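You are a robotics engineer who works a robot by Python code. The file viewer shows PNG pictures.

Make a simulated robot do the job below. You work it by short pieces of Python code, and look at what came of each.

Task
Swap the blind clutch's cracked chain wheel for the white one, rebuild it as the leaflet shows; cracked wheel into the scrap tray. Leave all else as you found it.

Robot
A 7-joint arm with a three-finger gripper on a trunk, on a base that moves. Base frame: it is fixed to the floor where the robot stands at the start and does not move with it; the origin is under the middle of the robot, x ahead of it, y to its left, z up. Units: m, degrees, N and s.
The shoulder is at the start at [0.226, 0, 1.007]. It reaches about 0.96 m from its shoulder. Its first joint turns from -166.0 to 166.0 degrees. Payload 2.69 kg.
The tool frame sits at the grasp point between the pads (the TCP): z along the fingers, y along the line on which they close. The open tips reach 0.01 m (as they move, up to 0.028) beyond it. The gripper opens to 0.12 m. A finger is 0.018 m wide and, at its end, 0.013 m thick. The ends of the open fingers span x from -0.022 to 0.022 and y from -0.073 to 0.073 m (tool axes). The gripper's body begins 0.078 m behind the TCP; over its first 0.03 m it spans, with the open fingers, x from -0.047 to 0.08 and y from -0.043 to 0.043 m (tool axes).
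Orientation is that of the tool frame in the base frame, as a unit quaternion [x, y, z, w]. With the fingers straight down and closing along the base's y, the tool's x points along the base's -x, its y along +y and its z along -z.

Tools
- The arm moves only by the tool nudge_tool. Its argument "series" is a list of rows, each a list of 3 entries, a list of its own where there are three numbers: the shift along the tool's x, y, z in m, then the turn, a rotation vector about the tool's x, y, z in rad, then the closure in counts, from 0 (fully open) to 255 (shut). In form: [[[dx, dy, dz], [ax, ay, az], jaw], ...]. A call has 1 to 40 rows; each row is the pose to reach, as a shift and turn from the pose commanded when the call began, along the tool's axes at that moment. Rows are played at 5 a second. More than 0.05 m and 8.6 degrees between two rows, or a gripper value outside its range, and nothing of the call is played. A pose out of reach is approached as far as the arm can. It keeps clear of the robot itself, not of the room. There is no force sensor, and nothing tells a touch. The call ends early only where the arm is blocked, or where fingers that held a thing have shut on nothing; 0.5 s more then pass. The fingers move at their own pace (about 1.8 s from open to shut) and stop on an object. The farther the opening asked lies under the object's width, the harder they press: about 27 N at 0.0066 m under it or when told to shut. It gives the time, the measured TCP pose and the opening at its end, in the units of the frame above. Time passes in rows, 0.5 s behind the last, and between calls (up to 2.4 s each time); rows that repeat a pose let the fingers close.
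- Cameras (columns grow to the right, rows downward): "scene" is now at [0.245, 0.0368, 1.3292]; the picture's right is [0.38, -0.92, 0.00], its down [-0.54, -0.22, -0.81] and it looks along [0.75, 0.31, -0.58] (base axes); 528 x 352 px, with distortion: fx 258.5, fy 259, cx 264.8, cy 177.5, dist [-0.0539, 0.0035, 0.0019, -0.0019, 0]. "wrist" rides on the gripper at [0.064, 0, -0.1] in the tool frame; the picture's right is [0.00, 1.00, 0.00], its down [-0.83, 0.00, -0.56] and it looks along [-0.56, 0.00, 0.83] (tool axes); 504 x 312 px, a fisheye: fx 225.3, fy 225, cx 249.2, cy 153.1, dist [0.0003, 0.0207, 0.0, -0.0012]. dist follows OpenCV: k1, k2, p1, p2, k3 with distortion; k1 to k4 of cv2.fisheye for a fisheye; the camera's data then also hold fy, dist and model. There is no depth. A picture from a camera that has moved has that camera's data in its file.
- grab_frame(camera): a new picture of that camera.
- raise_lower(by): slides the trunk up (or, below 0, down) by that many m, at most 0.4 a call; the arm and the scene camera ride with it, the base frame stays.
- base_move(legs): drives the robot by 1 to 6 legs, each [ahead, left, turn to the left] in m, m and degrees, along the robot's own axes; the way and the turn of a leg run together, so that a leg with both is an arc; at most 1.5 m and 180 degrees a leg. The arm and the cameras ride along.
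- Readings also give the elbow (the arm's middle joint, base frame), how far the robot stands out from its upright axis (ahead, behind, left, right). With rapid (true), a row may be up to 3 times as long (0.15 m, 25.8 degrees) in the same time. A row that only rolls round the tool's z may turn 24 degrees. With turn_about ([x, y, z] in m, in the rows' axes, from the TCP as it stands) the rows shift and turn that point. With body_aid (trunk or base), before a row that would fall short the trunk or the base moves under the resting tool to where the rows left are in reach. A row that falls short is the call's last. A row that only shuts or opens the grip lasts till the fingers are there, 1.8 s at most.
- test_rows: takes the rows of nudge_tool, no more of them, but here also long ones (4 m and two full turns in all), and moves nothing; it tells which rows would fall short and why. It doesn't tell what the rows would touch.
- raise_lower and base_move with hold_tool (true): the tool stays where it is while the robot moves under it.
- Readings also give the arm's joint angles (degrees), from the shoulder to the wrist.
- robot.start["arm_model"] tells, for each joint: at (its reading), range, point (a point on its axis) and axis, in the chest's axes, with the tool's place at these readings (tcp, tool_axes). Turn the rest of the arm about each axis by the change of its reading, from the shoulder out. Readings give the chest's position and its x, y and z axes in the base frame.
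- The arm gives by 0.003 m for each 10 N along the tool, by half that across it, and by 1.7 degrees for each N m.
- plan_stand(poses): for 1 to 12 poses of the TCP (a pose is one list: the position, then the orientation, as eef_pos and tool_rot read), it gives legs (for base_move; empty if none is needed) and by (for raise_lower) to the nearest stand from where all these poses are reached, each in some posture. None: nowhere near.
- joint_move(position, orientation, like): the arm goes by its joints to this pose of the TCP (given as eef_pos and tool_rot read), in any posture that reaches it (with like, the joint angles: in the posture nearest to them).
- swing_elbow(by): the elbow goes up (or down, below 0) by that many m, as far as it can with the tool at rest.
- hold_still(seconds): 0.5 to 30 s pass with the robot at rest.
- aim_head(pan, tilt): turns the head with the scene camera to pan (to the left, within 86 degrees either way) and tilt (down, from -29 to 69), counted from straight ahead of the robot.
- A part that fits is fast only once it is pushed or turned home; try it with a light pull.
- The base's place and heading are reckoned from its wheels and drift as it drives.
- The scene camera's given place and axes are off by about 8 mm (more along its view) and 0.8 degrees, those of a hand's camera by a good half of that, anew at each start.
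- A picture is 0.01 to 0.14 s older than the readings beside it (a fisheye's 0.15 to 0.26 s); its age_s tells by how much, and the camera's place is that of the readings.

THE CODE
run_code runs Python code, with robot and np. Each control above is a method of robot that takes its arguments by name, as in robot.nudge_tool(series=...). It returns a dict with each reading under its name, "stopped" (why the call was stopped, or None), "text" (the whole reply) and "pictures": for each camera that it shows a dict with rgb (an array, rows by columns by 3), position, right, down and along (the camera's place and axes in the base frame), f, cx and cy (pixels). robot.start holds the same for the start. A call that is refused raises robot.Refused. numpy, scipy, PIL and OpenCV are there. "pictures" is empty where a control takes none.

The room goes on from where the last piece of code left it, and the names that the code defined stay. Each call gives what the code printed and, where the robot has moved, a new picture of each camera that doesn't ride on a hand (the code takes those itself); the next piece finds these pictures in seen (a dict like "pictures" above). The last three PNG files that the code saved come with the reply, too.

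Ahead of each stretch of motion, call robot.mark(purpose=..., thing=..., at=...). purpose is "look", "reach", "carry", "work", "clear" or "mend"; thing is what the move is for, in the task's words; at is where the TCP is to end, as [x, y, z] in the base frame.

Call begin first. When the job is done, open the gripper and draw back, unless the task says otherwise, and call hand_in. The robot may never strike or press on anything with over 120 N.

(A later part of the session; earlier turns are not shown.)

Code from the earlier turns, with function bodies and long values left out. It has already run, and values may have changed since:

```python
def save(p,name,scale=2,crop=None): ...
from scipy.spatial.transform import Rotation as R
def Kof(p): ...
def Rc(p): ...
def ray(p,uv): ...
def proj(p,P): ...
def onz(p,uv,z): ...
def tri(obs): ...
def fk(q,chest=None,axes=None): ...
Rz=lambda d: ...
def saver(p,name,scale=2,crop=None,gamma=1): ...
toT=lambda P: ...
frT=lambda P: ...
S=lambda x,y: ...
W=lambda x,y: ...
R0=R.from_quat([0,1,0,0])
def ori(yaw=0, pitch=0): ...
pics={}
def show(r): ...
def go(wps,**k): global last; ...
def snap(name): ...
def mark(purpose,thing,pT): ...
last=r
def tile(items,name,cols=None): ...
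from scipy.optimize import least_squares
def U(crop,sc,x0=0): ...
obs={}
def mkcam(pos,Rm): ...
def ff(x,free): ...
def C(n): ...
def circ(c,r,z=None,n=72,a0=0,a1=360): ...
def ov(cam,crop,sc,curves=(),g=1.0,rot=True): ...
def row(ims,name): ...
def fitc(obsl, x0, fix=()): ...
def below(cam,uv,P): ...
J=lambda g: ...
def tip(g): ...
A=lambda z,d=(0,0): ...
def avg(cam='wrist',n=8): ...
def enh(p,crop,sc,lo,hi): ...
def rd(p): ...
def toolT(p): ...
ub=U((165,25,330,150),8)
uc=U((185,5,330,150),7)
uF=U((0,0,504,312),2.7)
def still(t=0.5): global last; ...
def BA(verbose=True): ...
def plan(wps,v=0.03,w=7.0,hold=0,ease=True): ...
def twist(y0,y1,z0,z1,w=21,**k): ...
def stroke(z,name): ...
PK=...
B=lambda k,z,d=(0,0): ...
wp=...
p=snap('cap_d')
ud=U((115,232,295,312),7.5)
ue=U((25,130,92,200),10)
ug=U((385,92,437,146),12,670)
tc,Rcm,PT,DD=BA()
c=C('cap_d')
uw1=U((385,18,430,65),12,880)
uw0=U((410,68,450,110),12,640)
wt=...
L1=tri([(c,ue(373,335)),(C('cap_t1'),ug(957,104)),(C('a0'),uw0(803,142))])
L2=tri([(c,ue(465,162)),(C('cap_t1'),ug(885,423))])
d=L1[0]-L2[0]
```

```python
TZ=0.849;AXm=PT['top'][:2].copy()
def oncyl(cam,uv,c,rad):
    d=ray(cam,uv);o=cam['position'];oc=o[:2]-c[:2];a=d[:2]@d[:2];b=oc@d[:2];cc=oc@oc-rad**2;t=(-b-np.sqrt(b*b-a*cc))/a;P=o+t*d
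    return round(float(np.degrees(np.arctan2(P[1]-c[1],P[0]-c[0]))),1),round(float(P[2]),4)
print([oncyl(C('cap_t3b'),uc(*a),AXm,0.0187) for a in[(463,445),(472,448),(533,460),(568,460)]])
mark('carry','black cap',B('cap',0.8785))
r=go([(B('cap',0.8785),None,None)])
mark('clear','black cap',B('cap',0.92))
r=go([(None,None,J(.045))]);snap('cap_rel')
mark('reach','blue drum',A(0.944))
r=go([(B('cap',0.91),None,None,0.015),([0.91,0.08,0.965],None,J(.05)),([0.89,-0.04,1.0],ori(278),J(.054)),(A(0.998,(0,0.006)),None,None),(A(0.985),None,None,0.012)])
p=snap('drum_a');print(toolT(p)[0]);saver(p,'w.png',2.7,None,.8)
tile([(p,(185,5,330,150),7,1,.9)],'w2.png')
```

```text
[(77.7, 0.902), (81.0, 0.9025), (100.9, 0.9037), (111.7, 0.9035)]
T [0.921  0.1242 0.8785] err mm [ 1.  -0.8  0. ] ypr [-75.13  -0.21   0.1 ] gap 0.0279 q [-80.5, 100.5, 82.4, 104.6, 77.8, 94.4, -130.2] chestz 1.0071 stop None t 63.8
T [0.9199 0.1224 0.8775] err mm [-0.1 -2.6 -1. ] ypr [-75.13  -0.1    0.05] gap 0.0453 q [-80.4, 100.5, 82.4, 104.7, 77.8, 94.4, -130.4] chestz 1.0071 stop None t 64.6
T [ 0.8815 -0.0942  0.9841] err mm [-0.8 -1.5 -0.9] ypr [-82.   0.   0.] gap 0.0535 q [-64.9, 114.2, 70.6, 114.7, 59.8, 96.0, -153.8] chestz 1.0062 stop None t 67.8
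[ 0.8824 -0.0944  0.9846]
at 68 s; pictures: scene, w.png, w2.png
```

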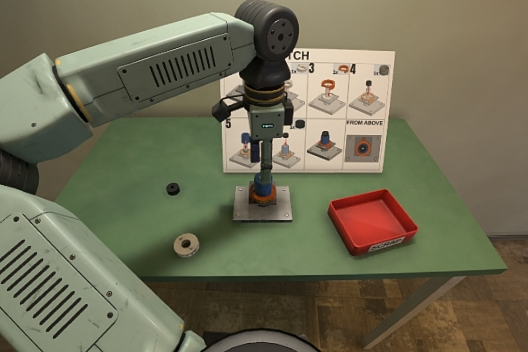

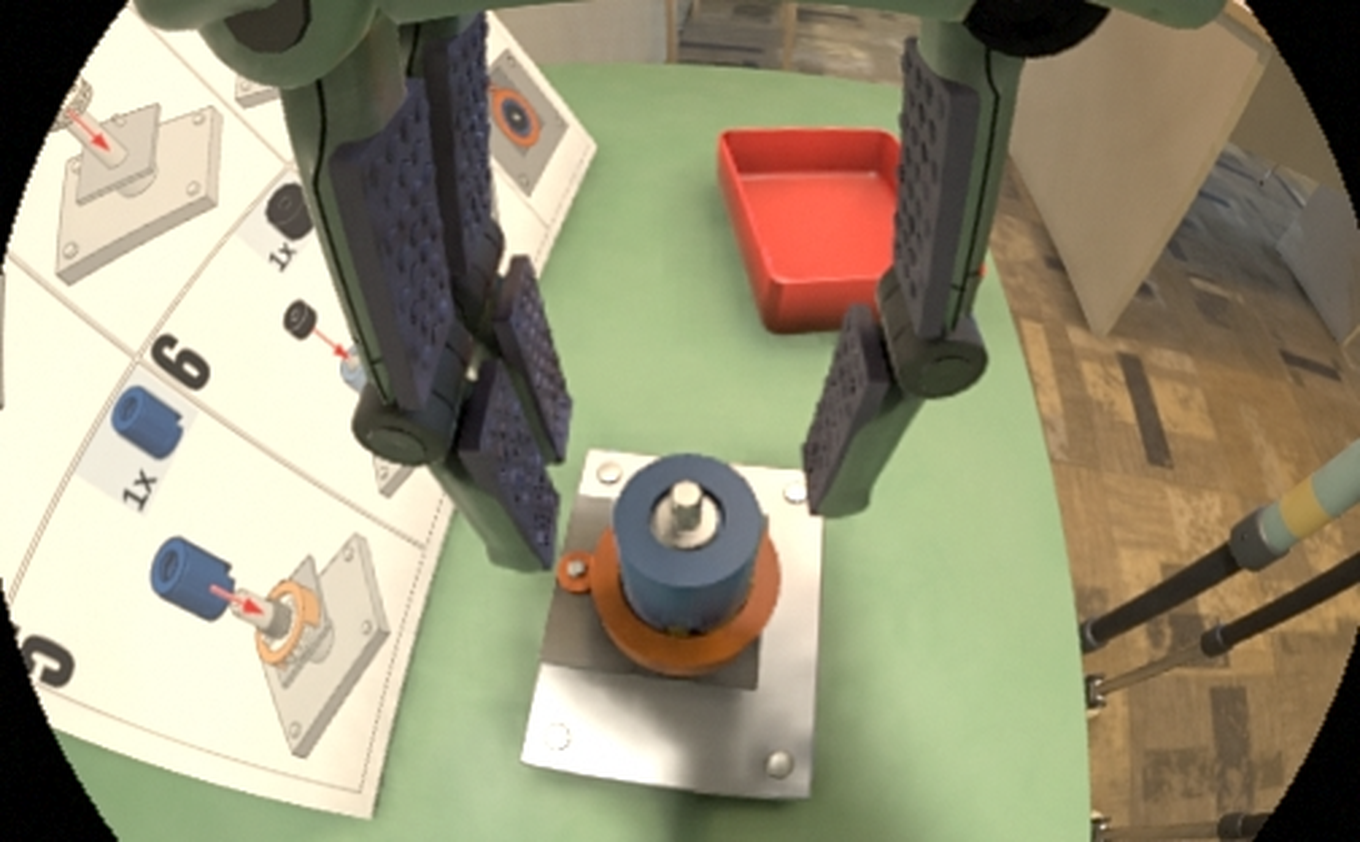

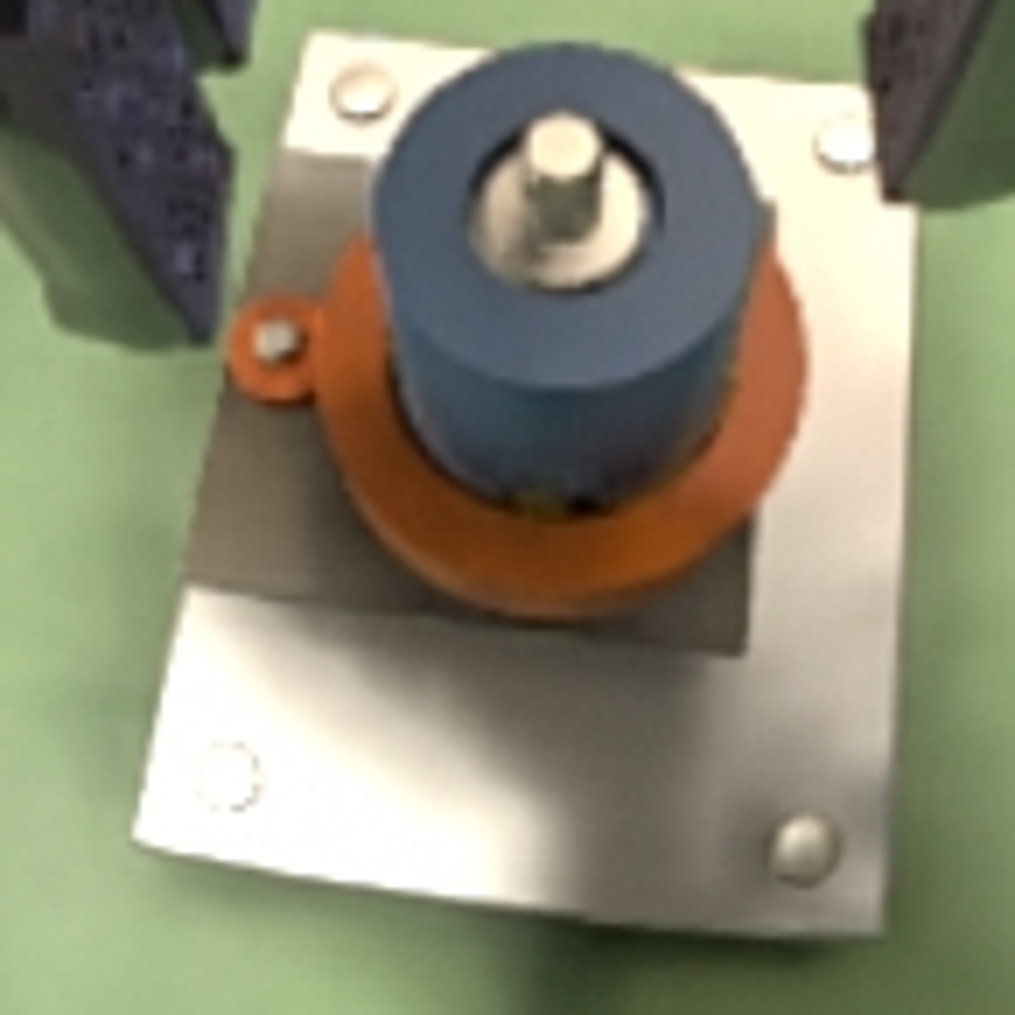

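```python
def loc(n,o):
    t0,R0_=toolT(pics[n]);ks=list(o)
    def f(d):
        t=t0+d[:3];Rt=R.from_rotvec(d[3:])*R0_;cam=mkcam(t+Rt.apply(tc),Rt*Rcm)
        return np.r_[d[:3]/0.001,d[3:]/0.002,((proj(cam,np.array([PT[k] for k in ks]))-np.array([o[k] for k in ks]))/0.35).ravel()]
    so=least_squares(f,np.zeros(6),x_scale=1e-3,loss='soft_l1');DD[n]=so.x;c=C(n)
    tipp=c['t']+c['Rt'].apply([0,0,0.028])
    print(n,'tcp',c['t'],'tip-axis mm',np.round((tipp[:2]-AXm)*1000,2),'cmd',toT(pics[n]['cmd']['p']),'ypr',np.round((c['Rt']*R0.inv()).as_euler('ZYX',degrees=True),2),'rms px',round(float(np.std(so.fun[6:])*.35),2));return c
c=loc('drum_a',dict(top=uc(563,145),cBR=uc(308,32),sBR=uc(362,90),cBL=uc(132,840),cFL=uc(882,935),sBL=uc(226,775),sFL=uc(805,850),uBL=uc(179,583),uFL=uc(745,657),uBR=uc(282,148),uFR=uc(776,204)))
print('drum',fitc([(c,[uc(*a) for a in[(372,215),(430,90),(565,40),(700,92),(762,220),(700,340),(560,390),(425,335)]])],[*AXm,.939,.0187],fix=(2,)))
print('bore',fitc([(c,[uc(*a) for a in[(465,210),(500,143),(635,145),(665,212),(630,272),(560,293),(495,268)]])],[*AXm,.939,.009],fix=(2,)))
print('shaft',fitc([(c,[uc(*a) for a in[(472,225),(495,175),(625,168),(650,225),(630,268)]])],[*AXm,.937,.008],fix=(0,1)))
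print('stud',fitc([(c,[uc(*a) for a in[(524,145),(563,111),(603,145),(563,179)]])],[*AXm,.952,.004],fix=(2,)))
pin=tri([(c,uc(277,340)),(C('cap_t2'),ub(654,728))]);print('pin',pin);print('eye',tri([(c,uc(280,346)),(C('cap_t2'),ub(654,738))]))
print([oncyl(c,uc(*a),AXm,0.0187) for a in[(500,492),(512,495),(565,498),(595,495)]])
```

```text
drum_a tcp [ 0.8828 -0.0942  0.9849] tip-axis mm [ 0.77 -0.31] cmd [ 0.8823 -0.0927  0.985 ] ypr [-81.88  -0.06  -0.07] rms px 0.36
drum (array([ 0.8818, -0.0945,  0.939 ,  0.0186]), np.float64(0.11))
bore (array([ 0.8818, -0.0947,  0.939 ,  0.0094]), np.float64(0.13))
shaft (array([ 0.882 , -0.0939,  0.9369,  0.0084]), np.float64(0.16))
stud (array([ 0.882 , -0.0942,  0.952 ,  0.0034]), np.float64(0.03))
pin (array([ 0.9173, -0.0931,  0.8923]), [array([-0.3,  0.2]), array([-0.3, -0.3])])
eye (array([ 0.9176, -0.0932,  0.8894]), [array([-0.1,  0.1]), array([-0.1, -0.1])])
[(76.6, 0.9012), (81.1, 0.9017), (99.5, 0.9035), (109.7, 0.9035)]
at 68 s; pictures: none, as the robot has not moved
```

```python
AX=np.array([0.8818,-0.0926])
mark('reach','blue drum',A(0.944))
r=go([(A(0.944),None,J(.047),0.012)]);snap('drum_b')
r=go([(None,None,J(.027))]);snap('drum_g')
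mark('carry','blue drum',B('drum',0.897))
r=go([(A(0.956),None,None,0.005),(A(1.015),None,None,0.012)])
p=snap('drum_up');print(toolT(p)[0],last['chest axes'][2]);saver(p,'w.png',2.7,None,.8)
tile([(pics['drum_g'],(180,5,330,190),4.5,1,.9),(p,(180,5,330,190),4.5,1,.9)],'w2.png')
tile([(pics['drum_up_s'],(235,135,295,225),10,0,.8)],'s.png')
```

```text
T [ 0.8815 -0.0953  0.9436] err mm [-0.3 -2.7 -0.4] ypr [-82.   0.   0.] gap 0.0463 q [-64.8, 111.1, 74.5, 118.6, 64.2, 92.7, -155.4] chestz 1.0069 stop None t 69.4
T [ 0.8814 -0.0953  0.9436] err mm [-0.4 -2.7 -0.4] ypr [-82.   0.   0.] gap 0.0377 q [-64.8, 111.1, 74.5, 118.6, 64.2, 92.7, -155.4] chestz 1.0069 stop None t 70.2
T [ 0.8817 -0.0939  1.0147] err mm [-0.1 -1.3 -0.3] ypr [-82.    -0.06  -0.1 ] gap 0.0377 q [-64.7, 116.0, 68.1, 111.8, 57.4, 98.5, -152.8] chestz 1.0069 stop None t 72.5
[ 0.8824 -0.0944  1.0141] [0.0, 0.0, 1.0]
at 73 s; pictures: scene, w.png, w2.png, s.png
```

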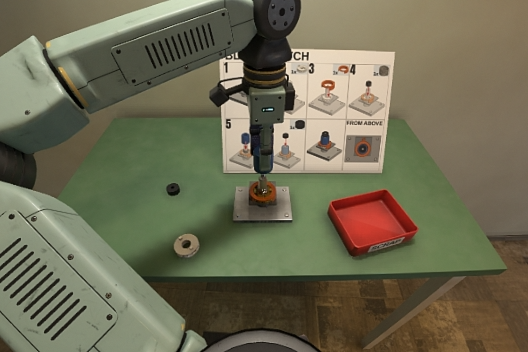

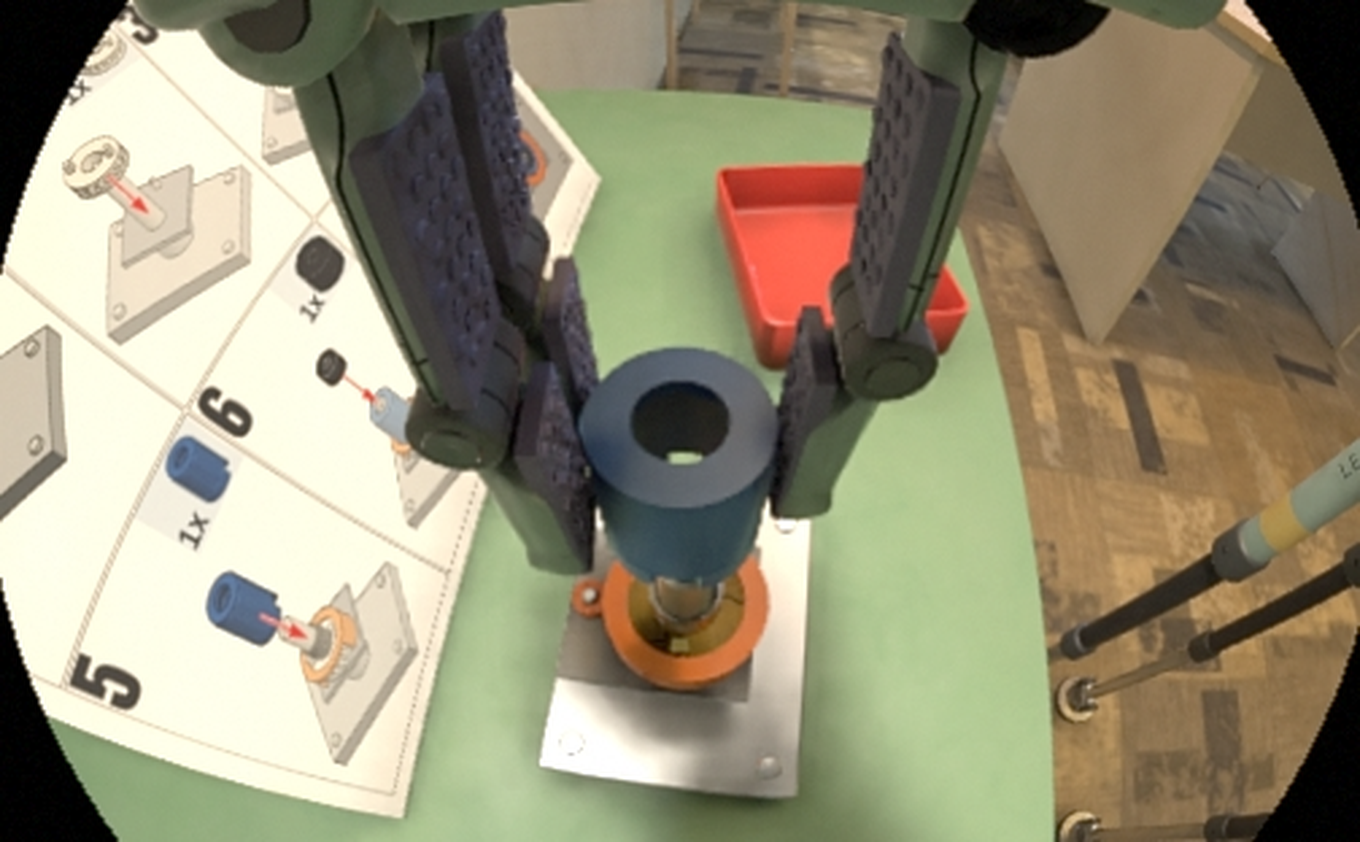

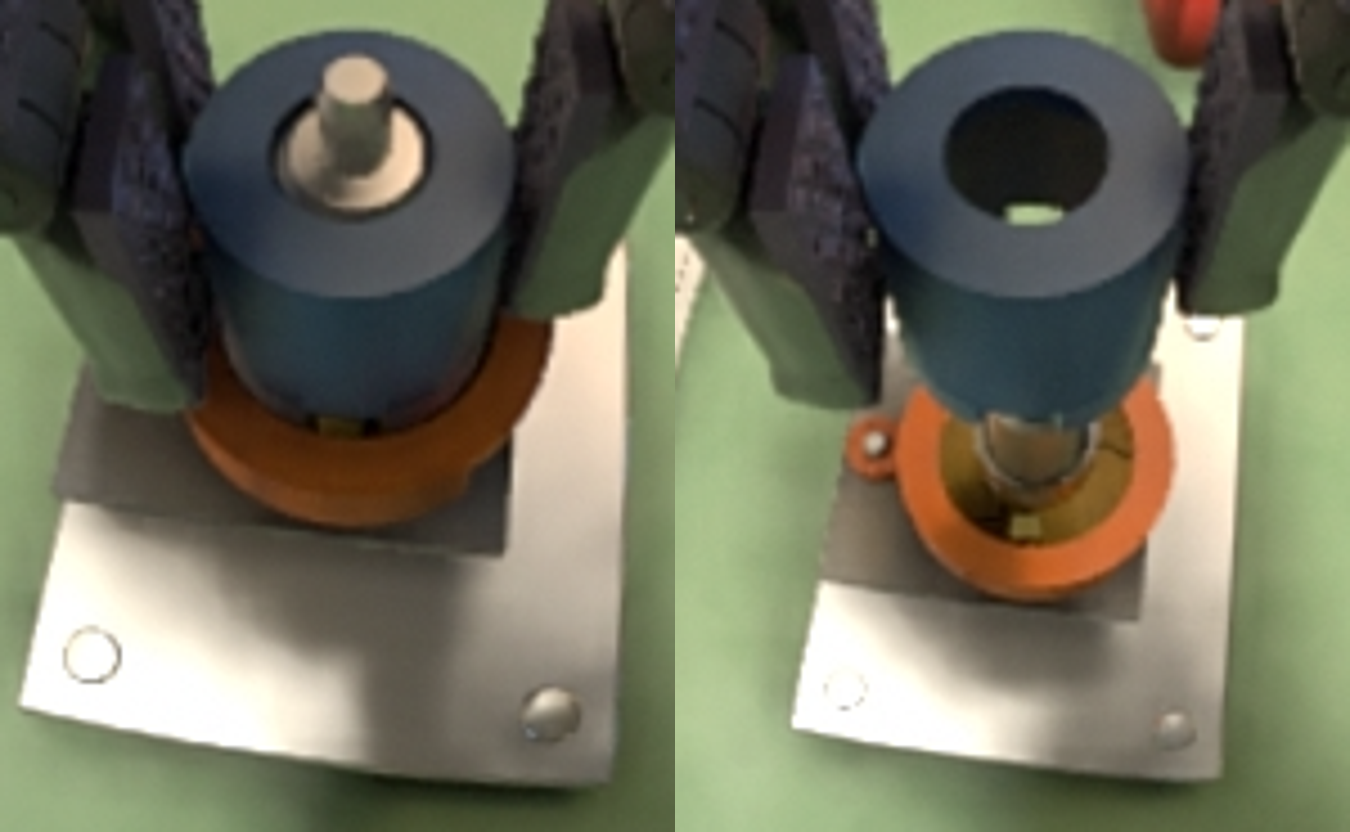

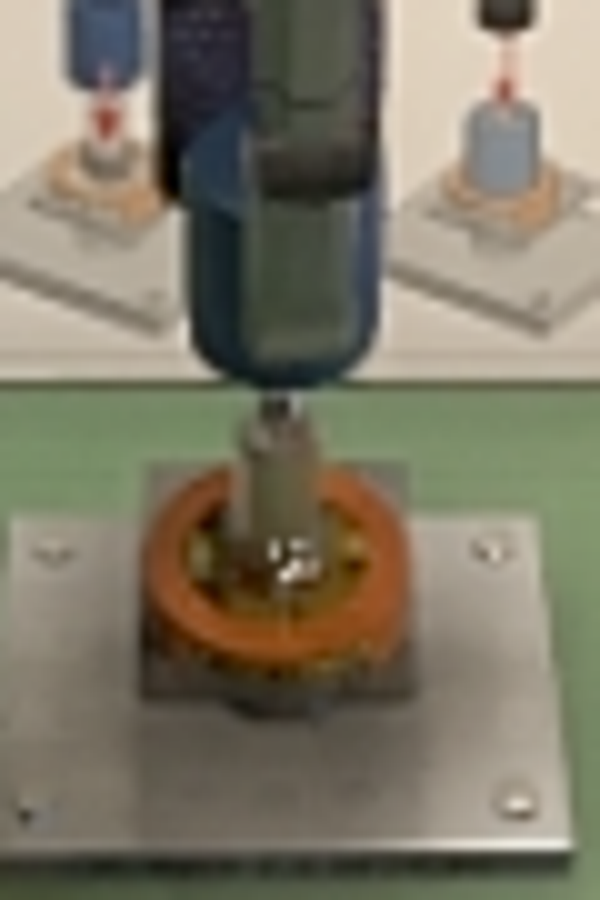

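```python
mark('carry','blue drum',B('drum',0.8965))
r=go([([0.88,-0.03,1.02],None,None),([0.874,0.12,0.985],None,None),(B('drum',0.93,(0,-0.005)),None,None),(B('drum',0.906),None,None,0.014),(B('drum',0.8965),None,None,0.004)])
p=snap('drum_d');print(toolT(p)[0],last['chest axes'][2])
mark('clear','blue drum',B('drum',0.95))
r=go([(None,None,J(.053))]);p=snap('drum_rel');print(toolT(p)[0],last['chest axes'][2])
tile([(pics['drum_d'],(180,60,330,200),4.5,1,.9),(p,(180,60,330,200),4.5,1,.9)],'w3.png')
mark('reach','spring',A(0.932))
r=go([(B('drum',0.945),None,None,0.015),([0.874,0.14,0.985],None,J(.05)),([0.88,-0.04,1.0],None,J(.045)),(A(0.998,(0,0.006)),None,None),(A(0.98),None,J(.042),0.012)])
p=snap('spr_a');print(toolT(p)[0]);p['rgb']=avg()['rgb']
tile([(p,(185,5,330,150),7,1,.9)],'w2.png')
tile([(pics['drum_d_s'],(240,163,288,213),18,0,.8)],'s.png')
```

```text
T [0.8684 0.1992 0.8939] err mm [-1.6 -0.8 -2.6] ypr [-82.   0.   0.] gap 0.0377 q [-91.1, 100.1, 79.7, 104.4, 77.6, 97.3, -113.1] chestz 1.0066 stop None t 76.4
[0.8697 0.1991 0.8946] [0.0, 0.0, 1.0]
T [0.8684 0.1992 0.8939] err mm [-1.6 -0.8 -2.6] ypr [-82.   0.   0.] gap 0.0528 q [-91.2, 100.0, 79.6, 104.5, 77.6, 97.3, -113.1] chestz 1.0066 stop None t 77.1
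[0.8694 0.1989 0.8946] [0.0, 0.0, 1.0]
T [ 0.883  -0.0936  0.9777] err mm [ 1.2 -1.  -2.3] ypr [-81.75  -0.1    0.06] gap 0.0428 q [-65.5, 114.7, 71.5, 115.5, 59.8, 94.5, -153.5] chestz 1.0078 stop None t 80.8
[ 0.8826 -0.094   0.979 ]
frame diff 13.273396164021165
at 81 s; pictures: scene, w3.png, w2.png, s.png
```

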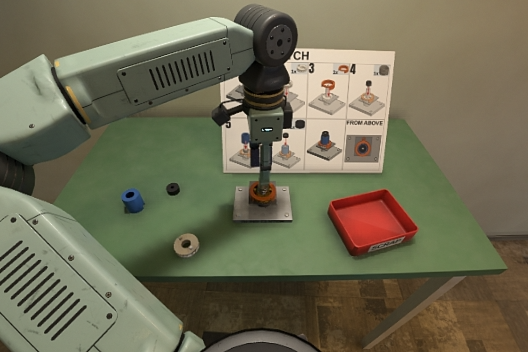

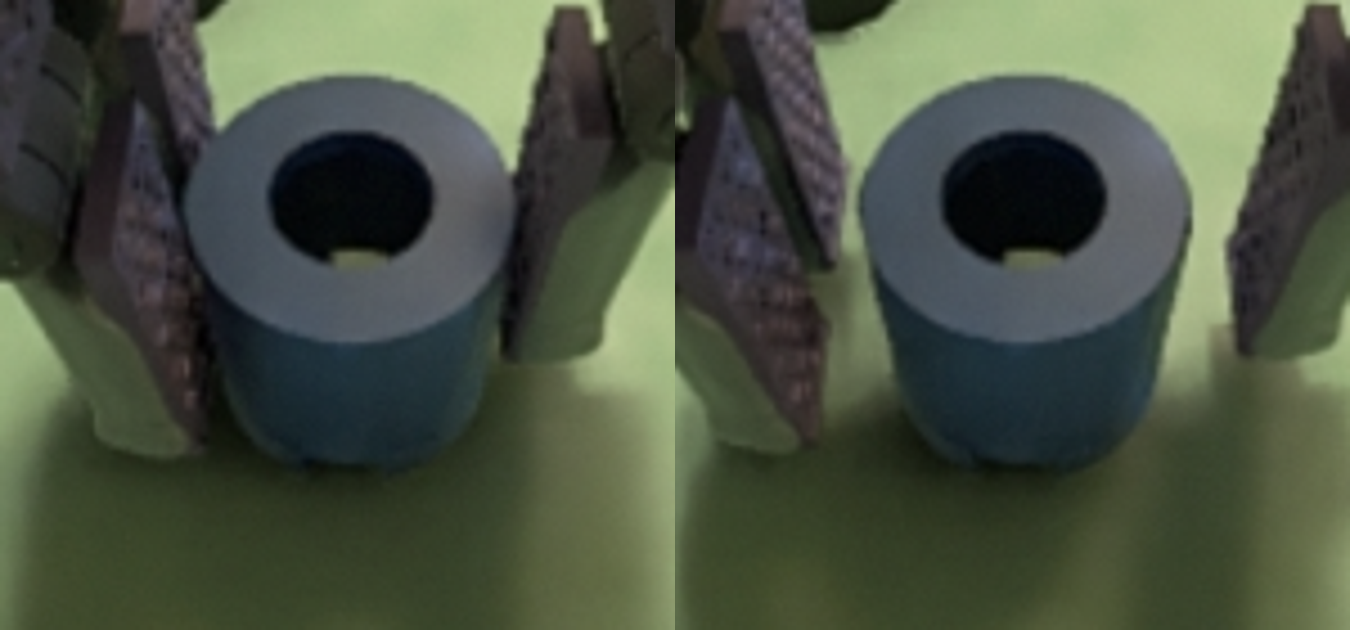

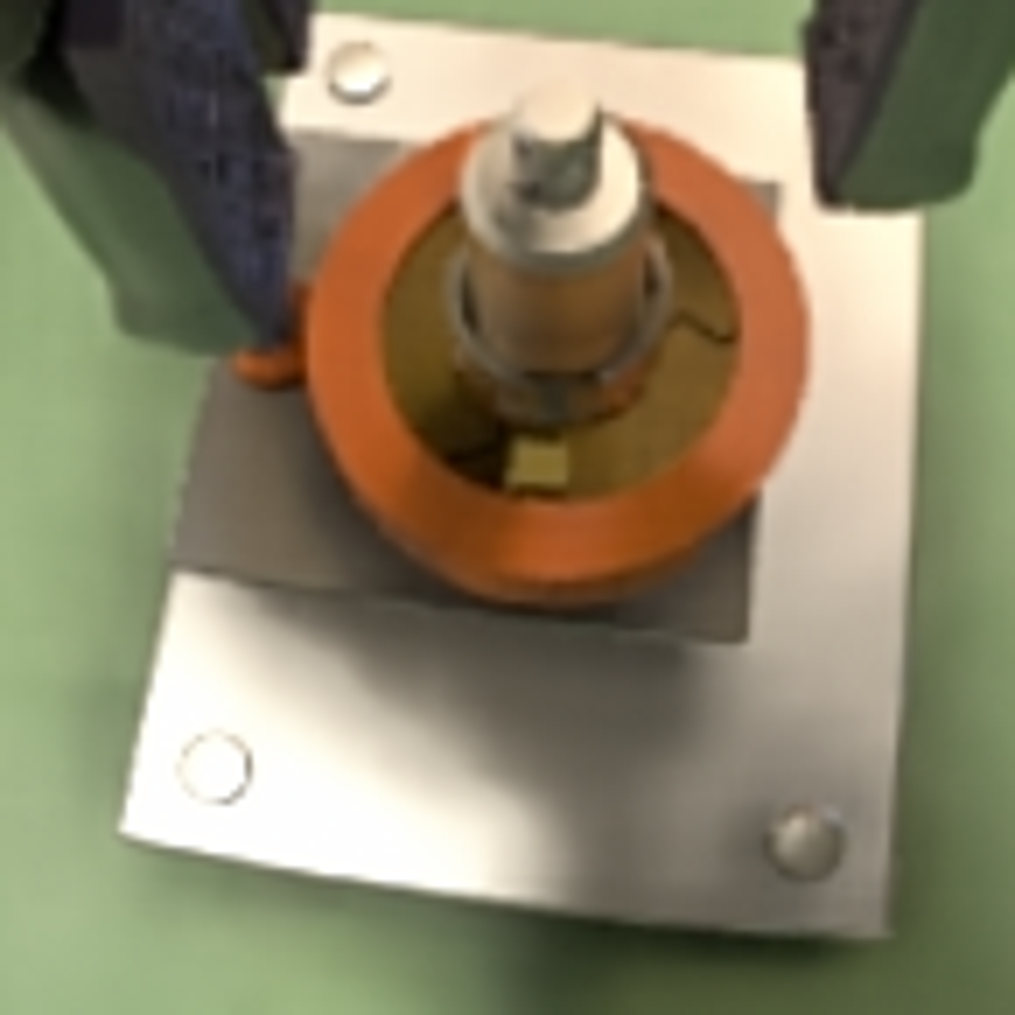

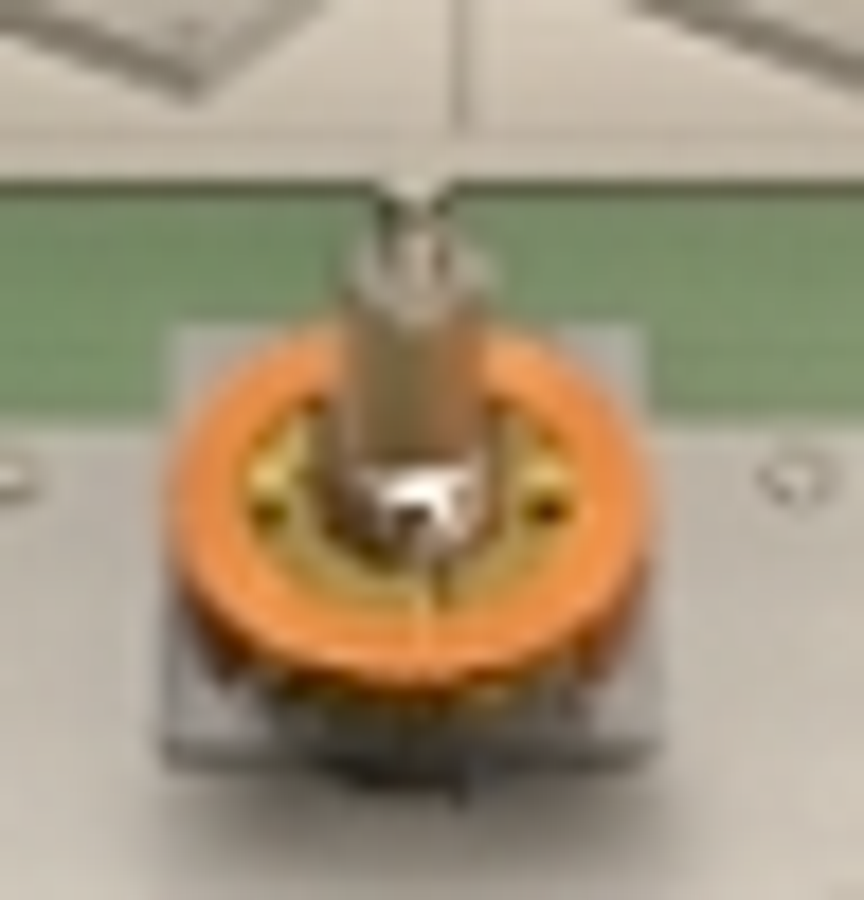

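```python
c=loc('spr_a',dict(top=uc(557,116),cBR=uc(309,12),sBR=uc(359,70),cBL=uc(119,833),cFL=uc(889,938),sBL=uc(215,766),sFL=uc(806,843),uBL=uc(166,566),uFL=uc(747,644),uFR=uc(779,185)))
sp=[uc(*a) for a in[(444,295),(455,250),(462,350),(505,385),(560,394),(620,372),(660,330),(671,290),(655,240)]]
print('spring top',fitc([(c,sp)],[*AXm,.91,.012],fix=(0,1)))
print('spring bot',fitc([(c,[uc(*a) for a in[(455,360),(485,408),(555,430),(625,405),(660,355)]])],[*AXm,.896,.012],fix=(2,)))
for z in(.908,.911,.914):print(fitc([(c,sp)],[*AXm,z,.012],fix=(2,)))
print('guard in',fitc([(c,[uc(*a) for a in[(380,335),(415,235),(430,450),(555,505),(690,450),(742,335),(700,228)]])],[*AXm,.9,.02],fix=(0,1)))
print('guard out',fitc([(c,[uc(*a) for a in[(305,335),(350,220),(450,135),(680,140),(775,230),(811,345),(770,478),(550,583),(680,555)]])],[*AXm,.9,.029],fix=(0,1)))
P=onz(c,[uc(*a) for a in[(512,436),(568,440),(566,487),(506,484)]],0.9025);d=P[:,:2]-AXm;print(d*1000,np.degrees(np.arctan2(*d.mean(0)[::-1])))
row([enh(pics['spr_a'],(222,75,282,135),12,0,200),enh(pics['drum_up'],(222,65,282,115),10,0,200)],'w.png')
```

```text
spr_a tcp [ 0.8822 -0.0938  0.9797] tip-axis mm [0.24 0.08] cmd [ 0.8818 -0.0926  0.98  ] ypr [-81.73  -0.07   0.04] rms px 0.34
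spring top (array([ 0.882 , -0.0939,  0.9136,  0.012 ]), np.float64(0.22))
spring bot (array([ 0.8827, -0.0959,  0.896 ,  0.0125]), np.float64(0.13))
(array([ 0.8826, -0.0962,  0.908 ,  0.0125]), np.float64(0.18))
(array([ 0.8824, -0.095 ,  0.911 ,  0.0122]), np.float64(0.18))
(array([ 0.8822, -0.0937,  0.914 ,  0.012 ]), np.float64(0.17))
guard in (array([ 0.882 , -0.0939,  0.9018,  0.0206]), np.float64(0.21))
guard out (array([ 0.882 , -0.0939,  0.8997,  0.0292]), np.float64(0.18))
[[ 3.0805 13.7406]
 [-3.0546 13.2808]
 [-3.6307 18.6736]
 [ 2.8406 19.3139]] 90.67343709472026
at 81 s; pictures: w.png
```

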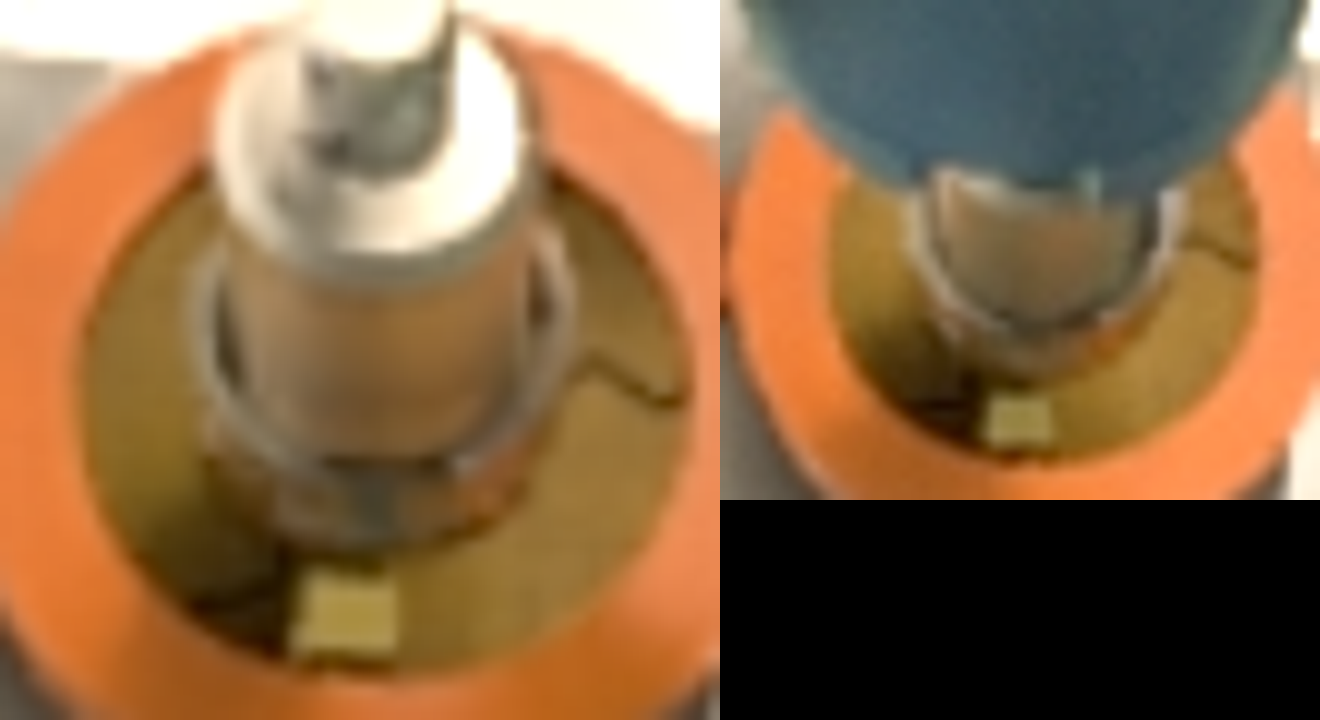

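```python
mark('reach','spring',A(0.9315))
r=go([(A(0.942,(0,-0.0005)),None,J(.036),0.012),(A(0.9315,(0,-0.0005)),None,None,0.005)])
p=snap('spr_b');print(toolT(p)[0],last['chest axes'][2]);p['rgb']=avg()['rgb']
uh=U((175,5,335,200),5.5)
tile([(p,(175,5,335,200),5.5,1,.9)],'w2.png')
tile([(pics['spr_b_s'],(240,163,288,213),14,0,.8)],'s.png')
```

```text
T [ 0.8808 -0.0935  0.931 ] err mm [-1.  -0.4 -0.5] ypr [-81.75  -0.16  -0.04] gap 0.0367 q [-65.4, 112.2, 76.6, 119.5, 64.2, 89.8, -154.9] chestz 1.0078 stop None t 82.9
[ 0.8819 -0.0944  0.9317] [-0.0001, 0.0, 1.0]
frame diff 8.037815001356668
at 83 s; pictures: scene, w2.png, s.png
```

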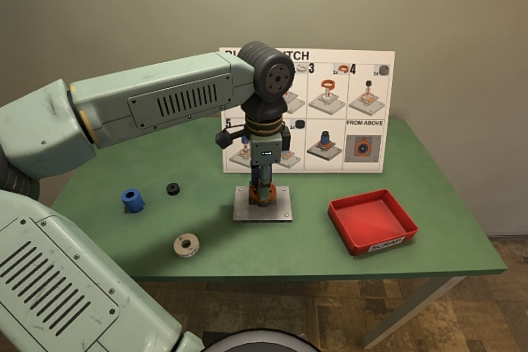

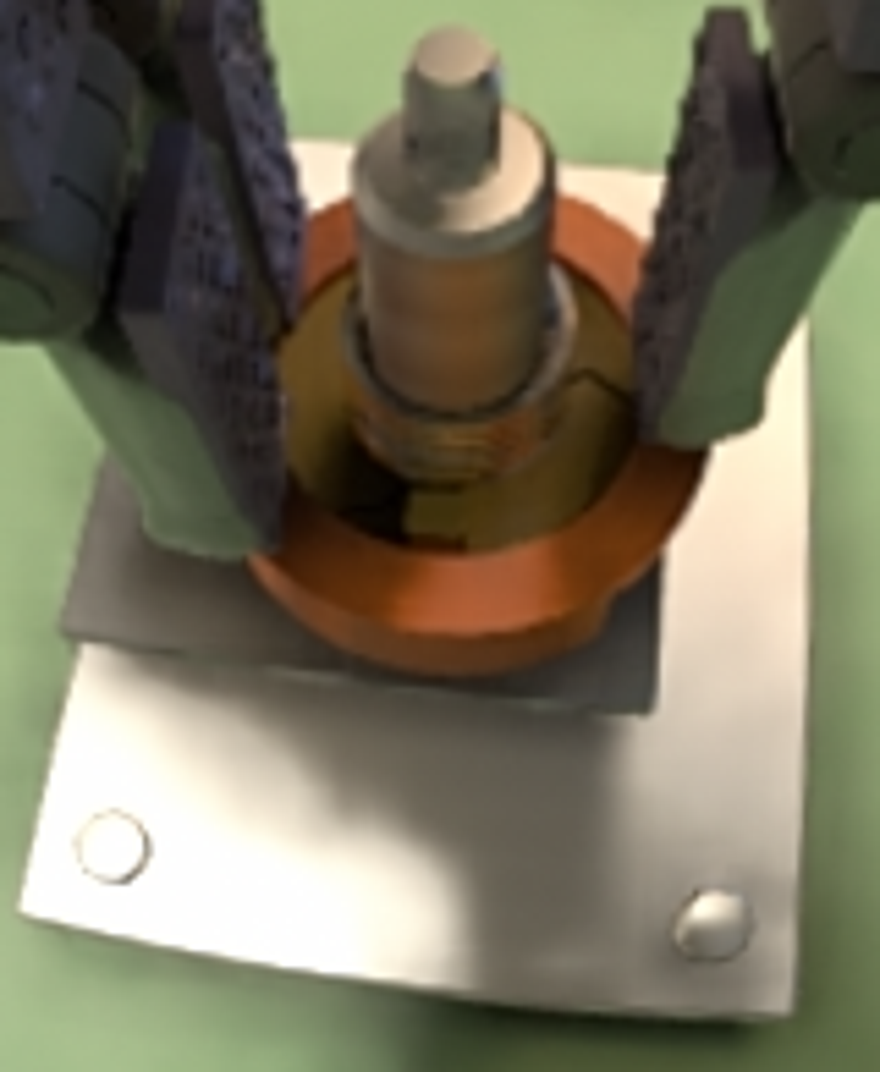

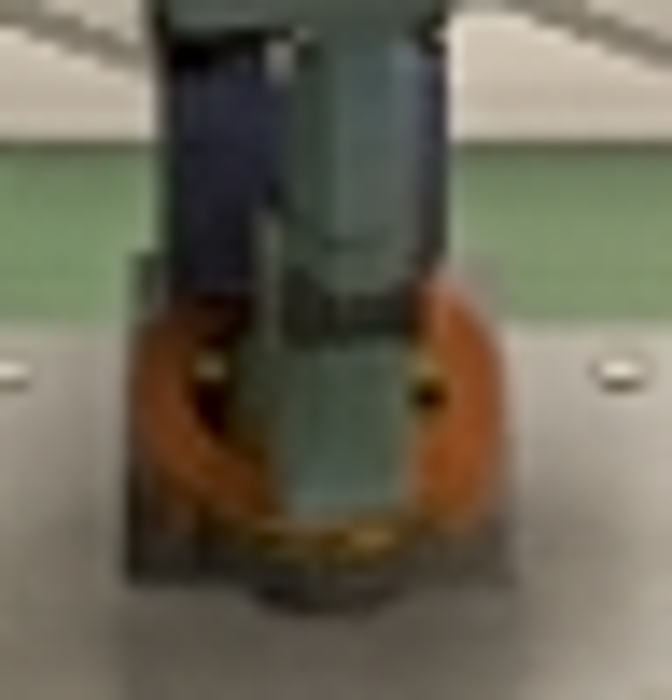

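```python
c=loc('spr_b',dict(top=uh(451,55),cBL=uh(18,911),cFL=uh(794,1017),sBL=uh(112,845),sFL=uh(714,925),uBL=uh(59,630),uFL=uh(652,714)))
sp2=[uh(*a) for a in[(341,325),(360,380),(400,411),(460,422),(520,405),(562,365),(577,320),(560,272)]]
print('spring top',fitc([(c,sp2),(C('spr_a'),sp)],[*AXm,.911,.012]))
print('spring bot',fitc([(c,[uh(*a) for a in[(353,425),(395,470),(455,485),(520,467),(562,420)]])],[*AXm,.896,.012],fix=(2,)))
r=go([(None,None,J(.018))]);snap('spr_g')
mark('carry','spring',B('spring',0.885))
r=go([(A(0.938,(0,-0.0005)),None,None,0.003)]);p=snap('spr_p');print(toolT(p)[0],last['chest axes'][2])
if toolT(p)[0][2]>0.9355:
    r=go([(A(1.002,(0,-0.0002)),None,None,0.012)])
p=snap('spr_up');print(toolT(p)[0],last['chest axes'][2])
tile([(pics[n],(195,60,305,200),4,1,.9) for n in('spr_g','spr_p','spr_up')],'w2.png')
```

```text
spr_b tcp [ 0.8814 -0.0944  0.9308] tip-axis mm [-0.59 -0.61] cmd [ 0.8818 -0.0931  0.9315] ypr [-81.83  -0.23   0.06] rms px 0.21
spring top (array([ 0.882 , -0.093 ,  0.9157,  0.0118]), np.float64(0.2))
spring bot (array([ 0.8825, -0.0961,  0.896 ,  0.0129]), np.float64(0.04))
T [ 0.8808 -0.0935  0.9309] err mm [-1.  -0.4 -0.6] ypr [-81.75  -0.16  -0.04] gap 0.0241 q [-65.4, 112.2, 76.6, 119.5, 64.2, 89.8, -154.9] chestz 1.0078 stop None t 83.8
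T [ 0.8817 -0.0947  0.9372] err mm [-0.1 -1.6 -0.8] ypr [-81.75  -0.16  -0.04] gap 0.0241 q [-65.4, 112.7, 75.9, 119.0, 63.5, 90.4, -154.7] chestz 1.0078 stop None t 84.9
[ 0.882  -0.0953  0.9379] [0.0, 0.0, 1.0]
T [ 0.8811 -0.0942  1.0007] err mm [-0.7 -1.4 -1.3] ypr [-81.75  -0.16  -0.04] gap 0.0241 q [-65.4, 116.1, 69.6, 113.4, 57.8, 96.3, -152.9] chestz 1.0081 stop None t 86.8
[ 0.8816 -0.0947  1.0011] [0.0, 0.0, 1.0]
at 87 s; pictures: scene, w2.png
```

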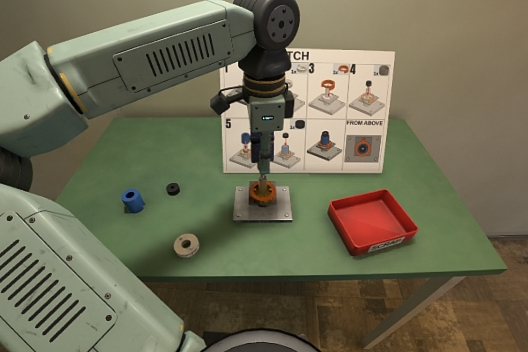

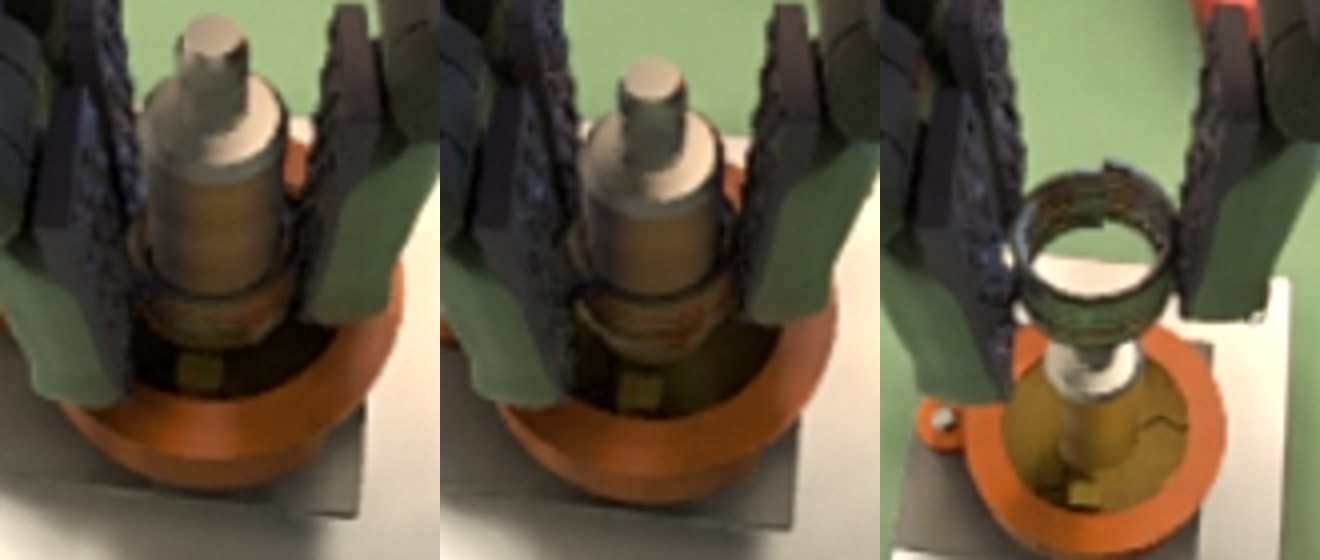

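```python
print('leaflet pt',tri([(C('a1'),uF(583,186)),(C('a2'),uF(711,166)),(C('a3'),uF(718,74))]))
mark('carry','spring',B('spring',0.8838))
r=go([([0.873,-0.045,1.005],None,None),([0.848,0.07,0.965],None,None),(B('spring',0.915,(0,-0.005)),None,None),(B('spring',0.893),None,None,0.014),(B('spring',0.8838),None,None,0.004)])
p=snap('spr_d');print(toolT(p)[0],last['chest axes'][2])
mark('clear','spring',B('spring',0.92))
r=go([(None,None,J(.04))]);p=snap('spr_rel');print(toolT(p)[0],last['chest axes'][2])
tile([(pics['spr_d'],(180,60,330,200),4.5,1,.9),(p,(180,60,330,200),4.5,1,.9)],'w3.png')
mark('reach','orange chain guard',A(0.914))
r=go([(B('spring',0.915),None,None,0.015),([0.845,0.09,0.965],ori(255),J(.052)),([0.875,-0.04,0.998],ori(205),J(.07)),(A(0.99,(0,0.004)),ori(183),J(.076)),(A(0.965),ori(181),None,0.012)],w=8.2)
p=snap('gd_a');print(toolT(p)[0]);p['rgb']=avg()['rgb']
tile([(p,(165,25,330,150),8,1,1.0)],'w2.png')
```

```text
leaflet pt (array([ 1.0465, -0.107 ,  0.9639]), [array([0. , 0.1]), array([-0.1, -0.1]), array([ 0. , -0.1])])
T [0.8358 0.1274 0.8821] err mm [ 0.8 -2.6 -1.7] ypr [-81.75  -0.16  -0.04] gap 0.0241 q [-94.1, 101.7, 79.2, 118.8, 74.4, 93.5, -124.5] chestz 1.0077 stop None t 90.2
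[0.8356 0.1272 0.8833] [0.0, 0.0, 1.0]
T [0.8358 0.1275 0.882 ] err mm [ 0.8 -2.5 -1.8] ypr [-81.75  -0.16  -0.04] gap 0.0398 q [-94.1, 101.7, 79.2, 118.8, 74.5, 93.5, -124.5] chestz 1.0077 stop None t 91.0
[0.8358 0.1274 0.8832] [0.0, 0.0, 1.0]
T [ 0.8816 -0.0944  0.9648] err mm [-0.2 -1.8 -0.2] ypr [-178.93   -0.05    0.22] gap 0.0745 q [-62.1, 105.6, 68.6, 116.5, 65.8, 101.2, -60.9] chestz 1.0049 stop None t 94.9
[ 0.8817 -0.0966  0.9637]
frame diff 1.389649894858228
at 95 s; pictures: scene, w3.png, w2.png
```

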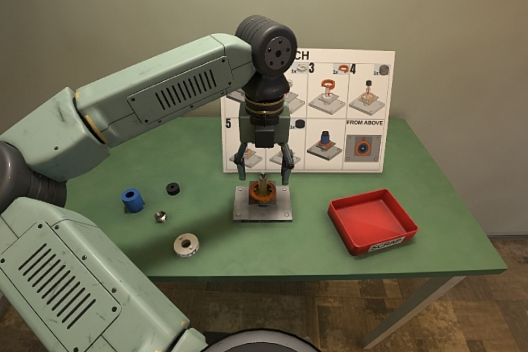

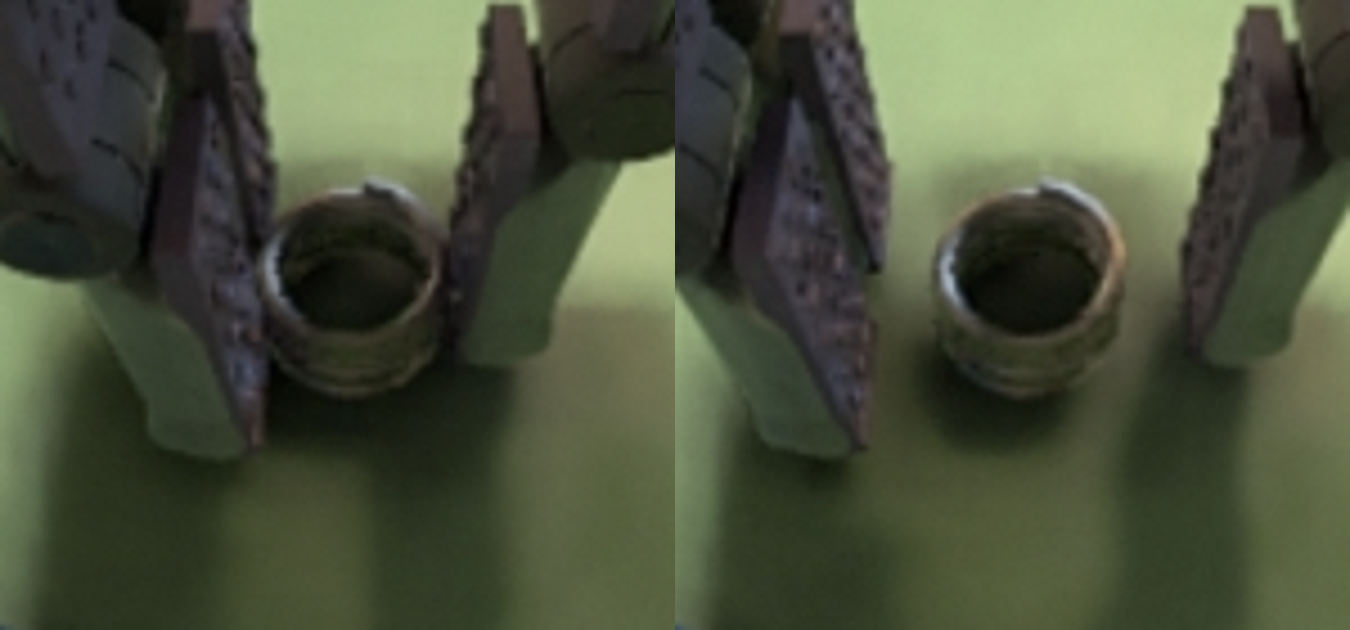

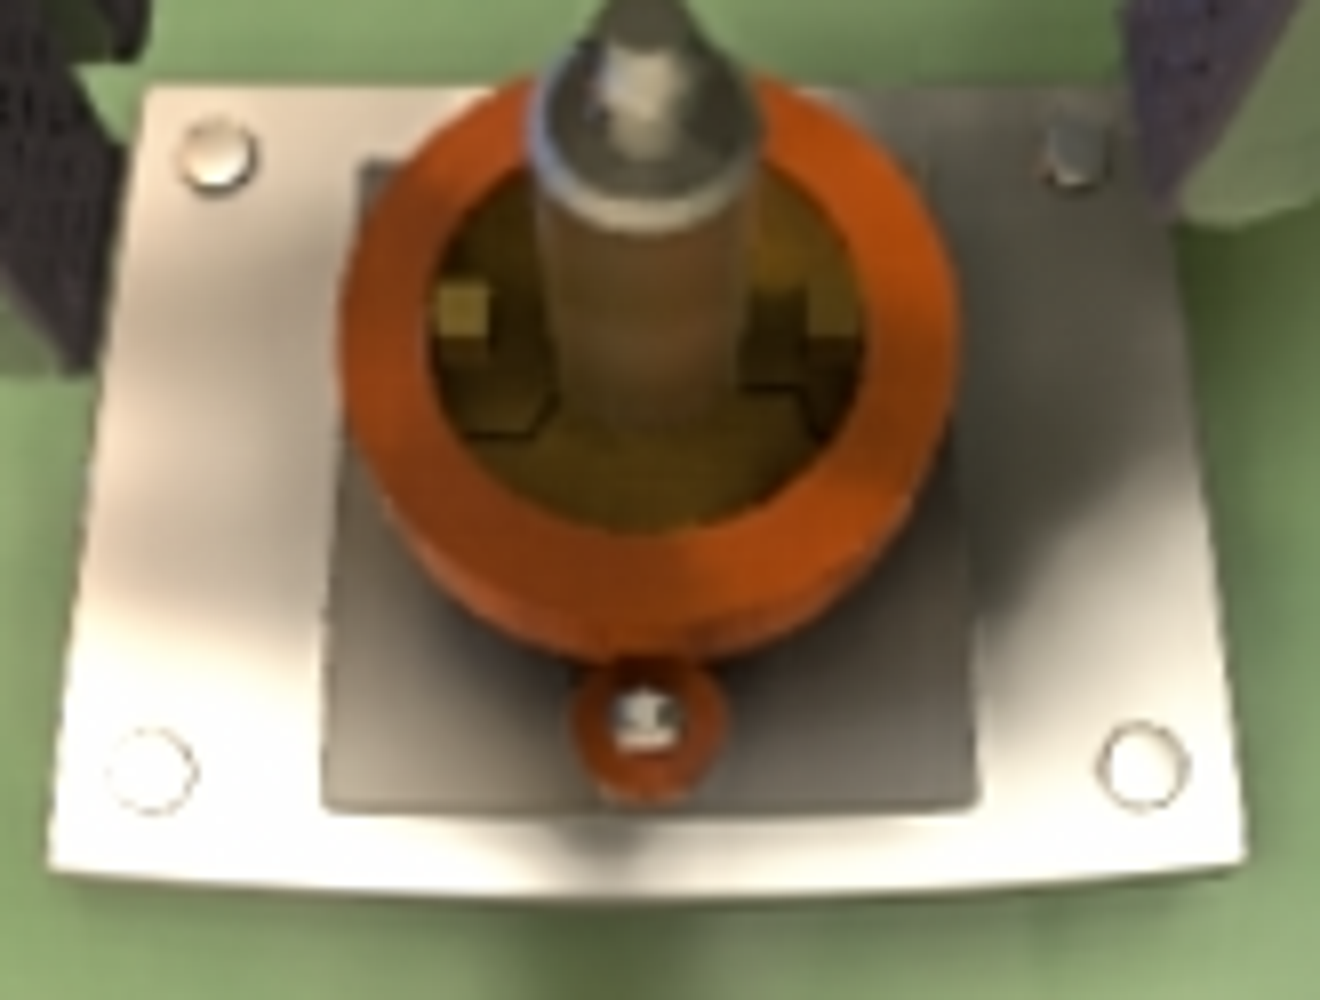

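```python
o=dict(cBR=ub(47,868),cBL=ub(1247,860),sBR=ub(153,770),sBL=ub(1142,765),uBR=ub(321,807),uBL=ub(980,804),cFR=ub(146,87),sFR=ub(216,153),sFL=ub(1076,149),uFR=ub(360,159))
c=loc('gd_a',o)
go_=[ub(*a) for a in[(336,330),(385,185),(500,88),(790,87),(905,180),(960,325),(915,490),(830,575),(385,490),(470,578)]]
print('guard out',fitc([(c,go_),(C('spr_a'),[uc(*a) for a in[(305,335),(350,220),(450,135),(680,140),(775,230),(811,345),(770,478),(550,583),(680,555)]])],[*AXm,.9,.029]))
P=onz(c,[ub(463,309),ub(833,310)],0.9025);d=P[1]-P[0];print(P,np.degrees(np.arctan2(d[1],d[0])))
off=(c['t']+c['Rt'].apply([0,0,.028]))[:2]-AXm
dG=-0.8*off;print(dG)
mark('reach','orange chain guard',A(0.9145,dG))
r=go([(A(0.926,dG),None,J(.072),0.012),(A(0.9145,dG),None,None,0.006)])
p=snap('gd_b');print(toolT(p)[0],last['chest axes'][2])
ui=U((140,15,355,200),5.5)
tile([(p,(140,15,355,200),5.5,1,.9)],'w2.png')
```

```text
gd_a tcp [ 0.8822 -0.095   0.9643] tip-axis mm [ 0.1  -1.19] cmd [ 0.8818 -0.0926  0.965 ] ypr [-178.96   -0.16    0.16] rms px 0.19
guard out (array([ 0.882 , -0.094 ,  0.8997,  0.0292]), np.float64(0.17))
[[ 0.8822 -0.1109  0.9025]
 [ 0.8817 -0.0771  0.9025]] 90.99073181162196
[-0.0001  0.0009]
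T [ 0.8819 -0.0929  0.913 ] err mm [ 0.2 -1.3 -1.5] ypr [-178.82   -0.05    0.22] gap 0.0714 q [-63.1, 102.2, 73.9, 120.6, 70.9, 97.2, -61.6] chestz 1.0049 stop None t 96.7
[ 0.8814 -0.0945  0.9126] [0.0, 0.0, 1.0]
at 97 s; pictures: scene, w2.png
```

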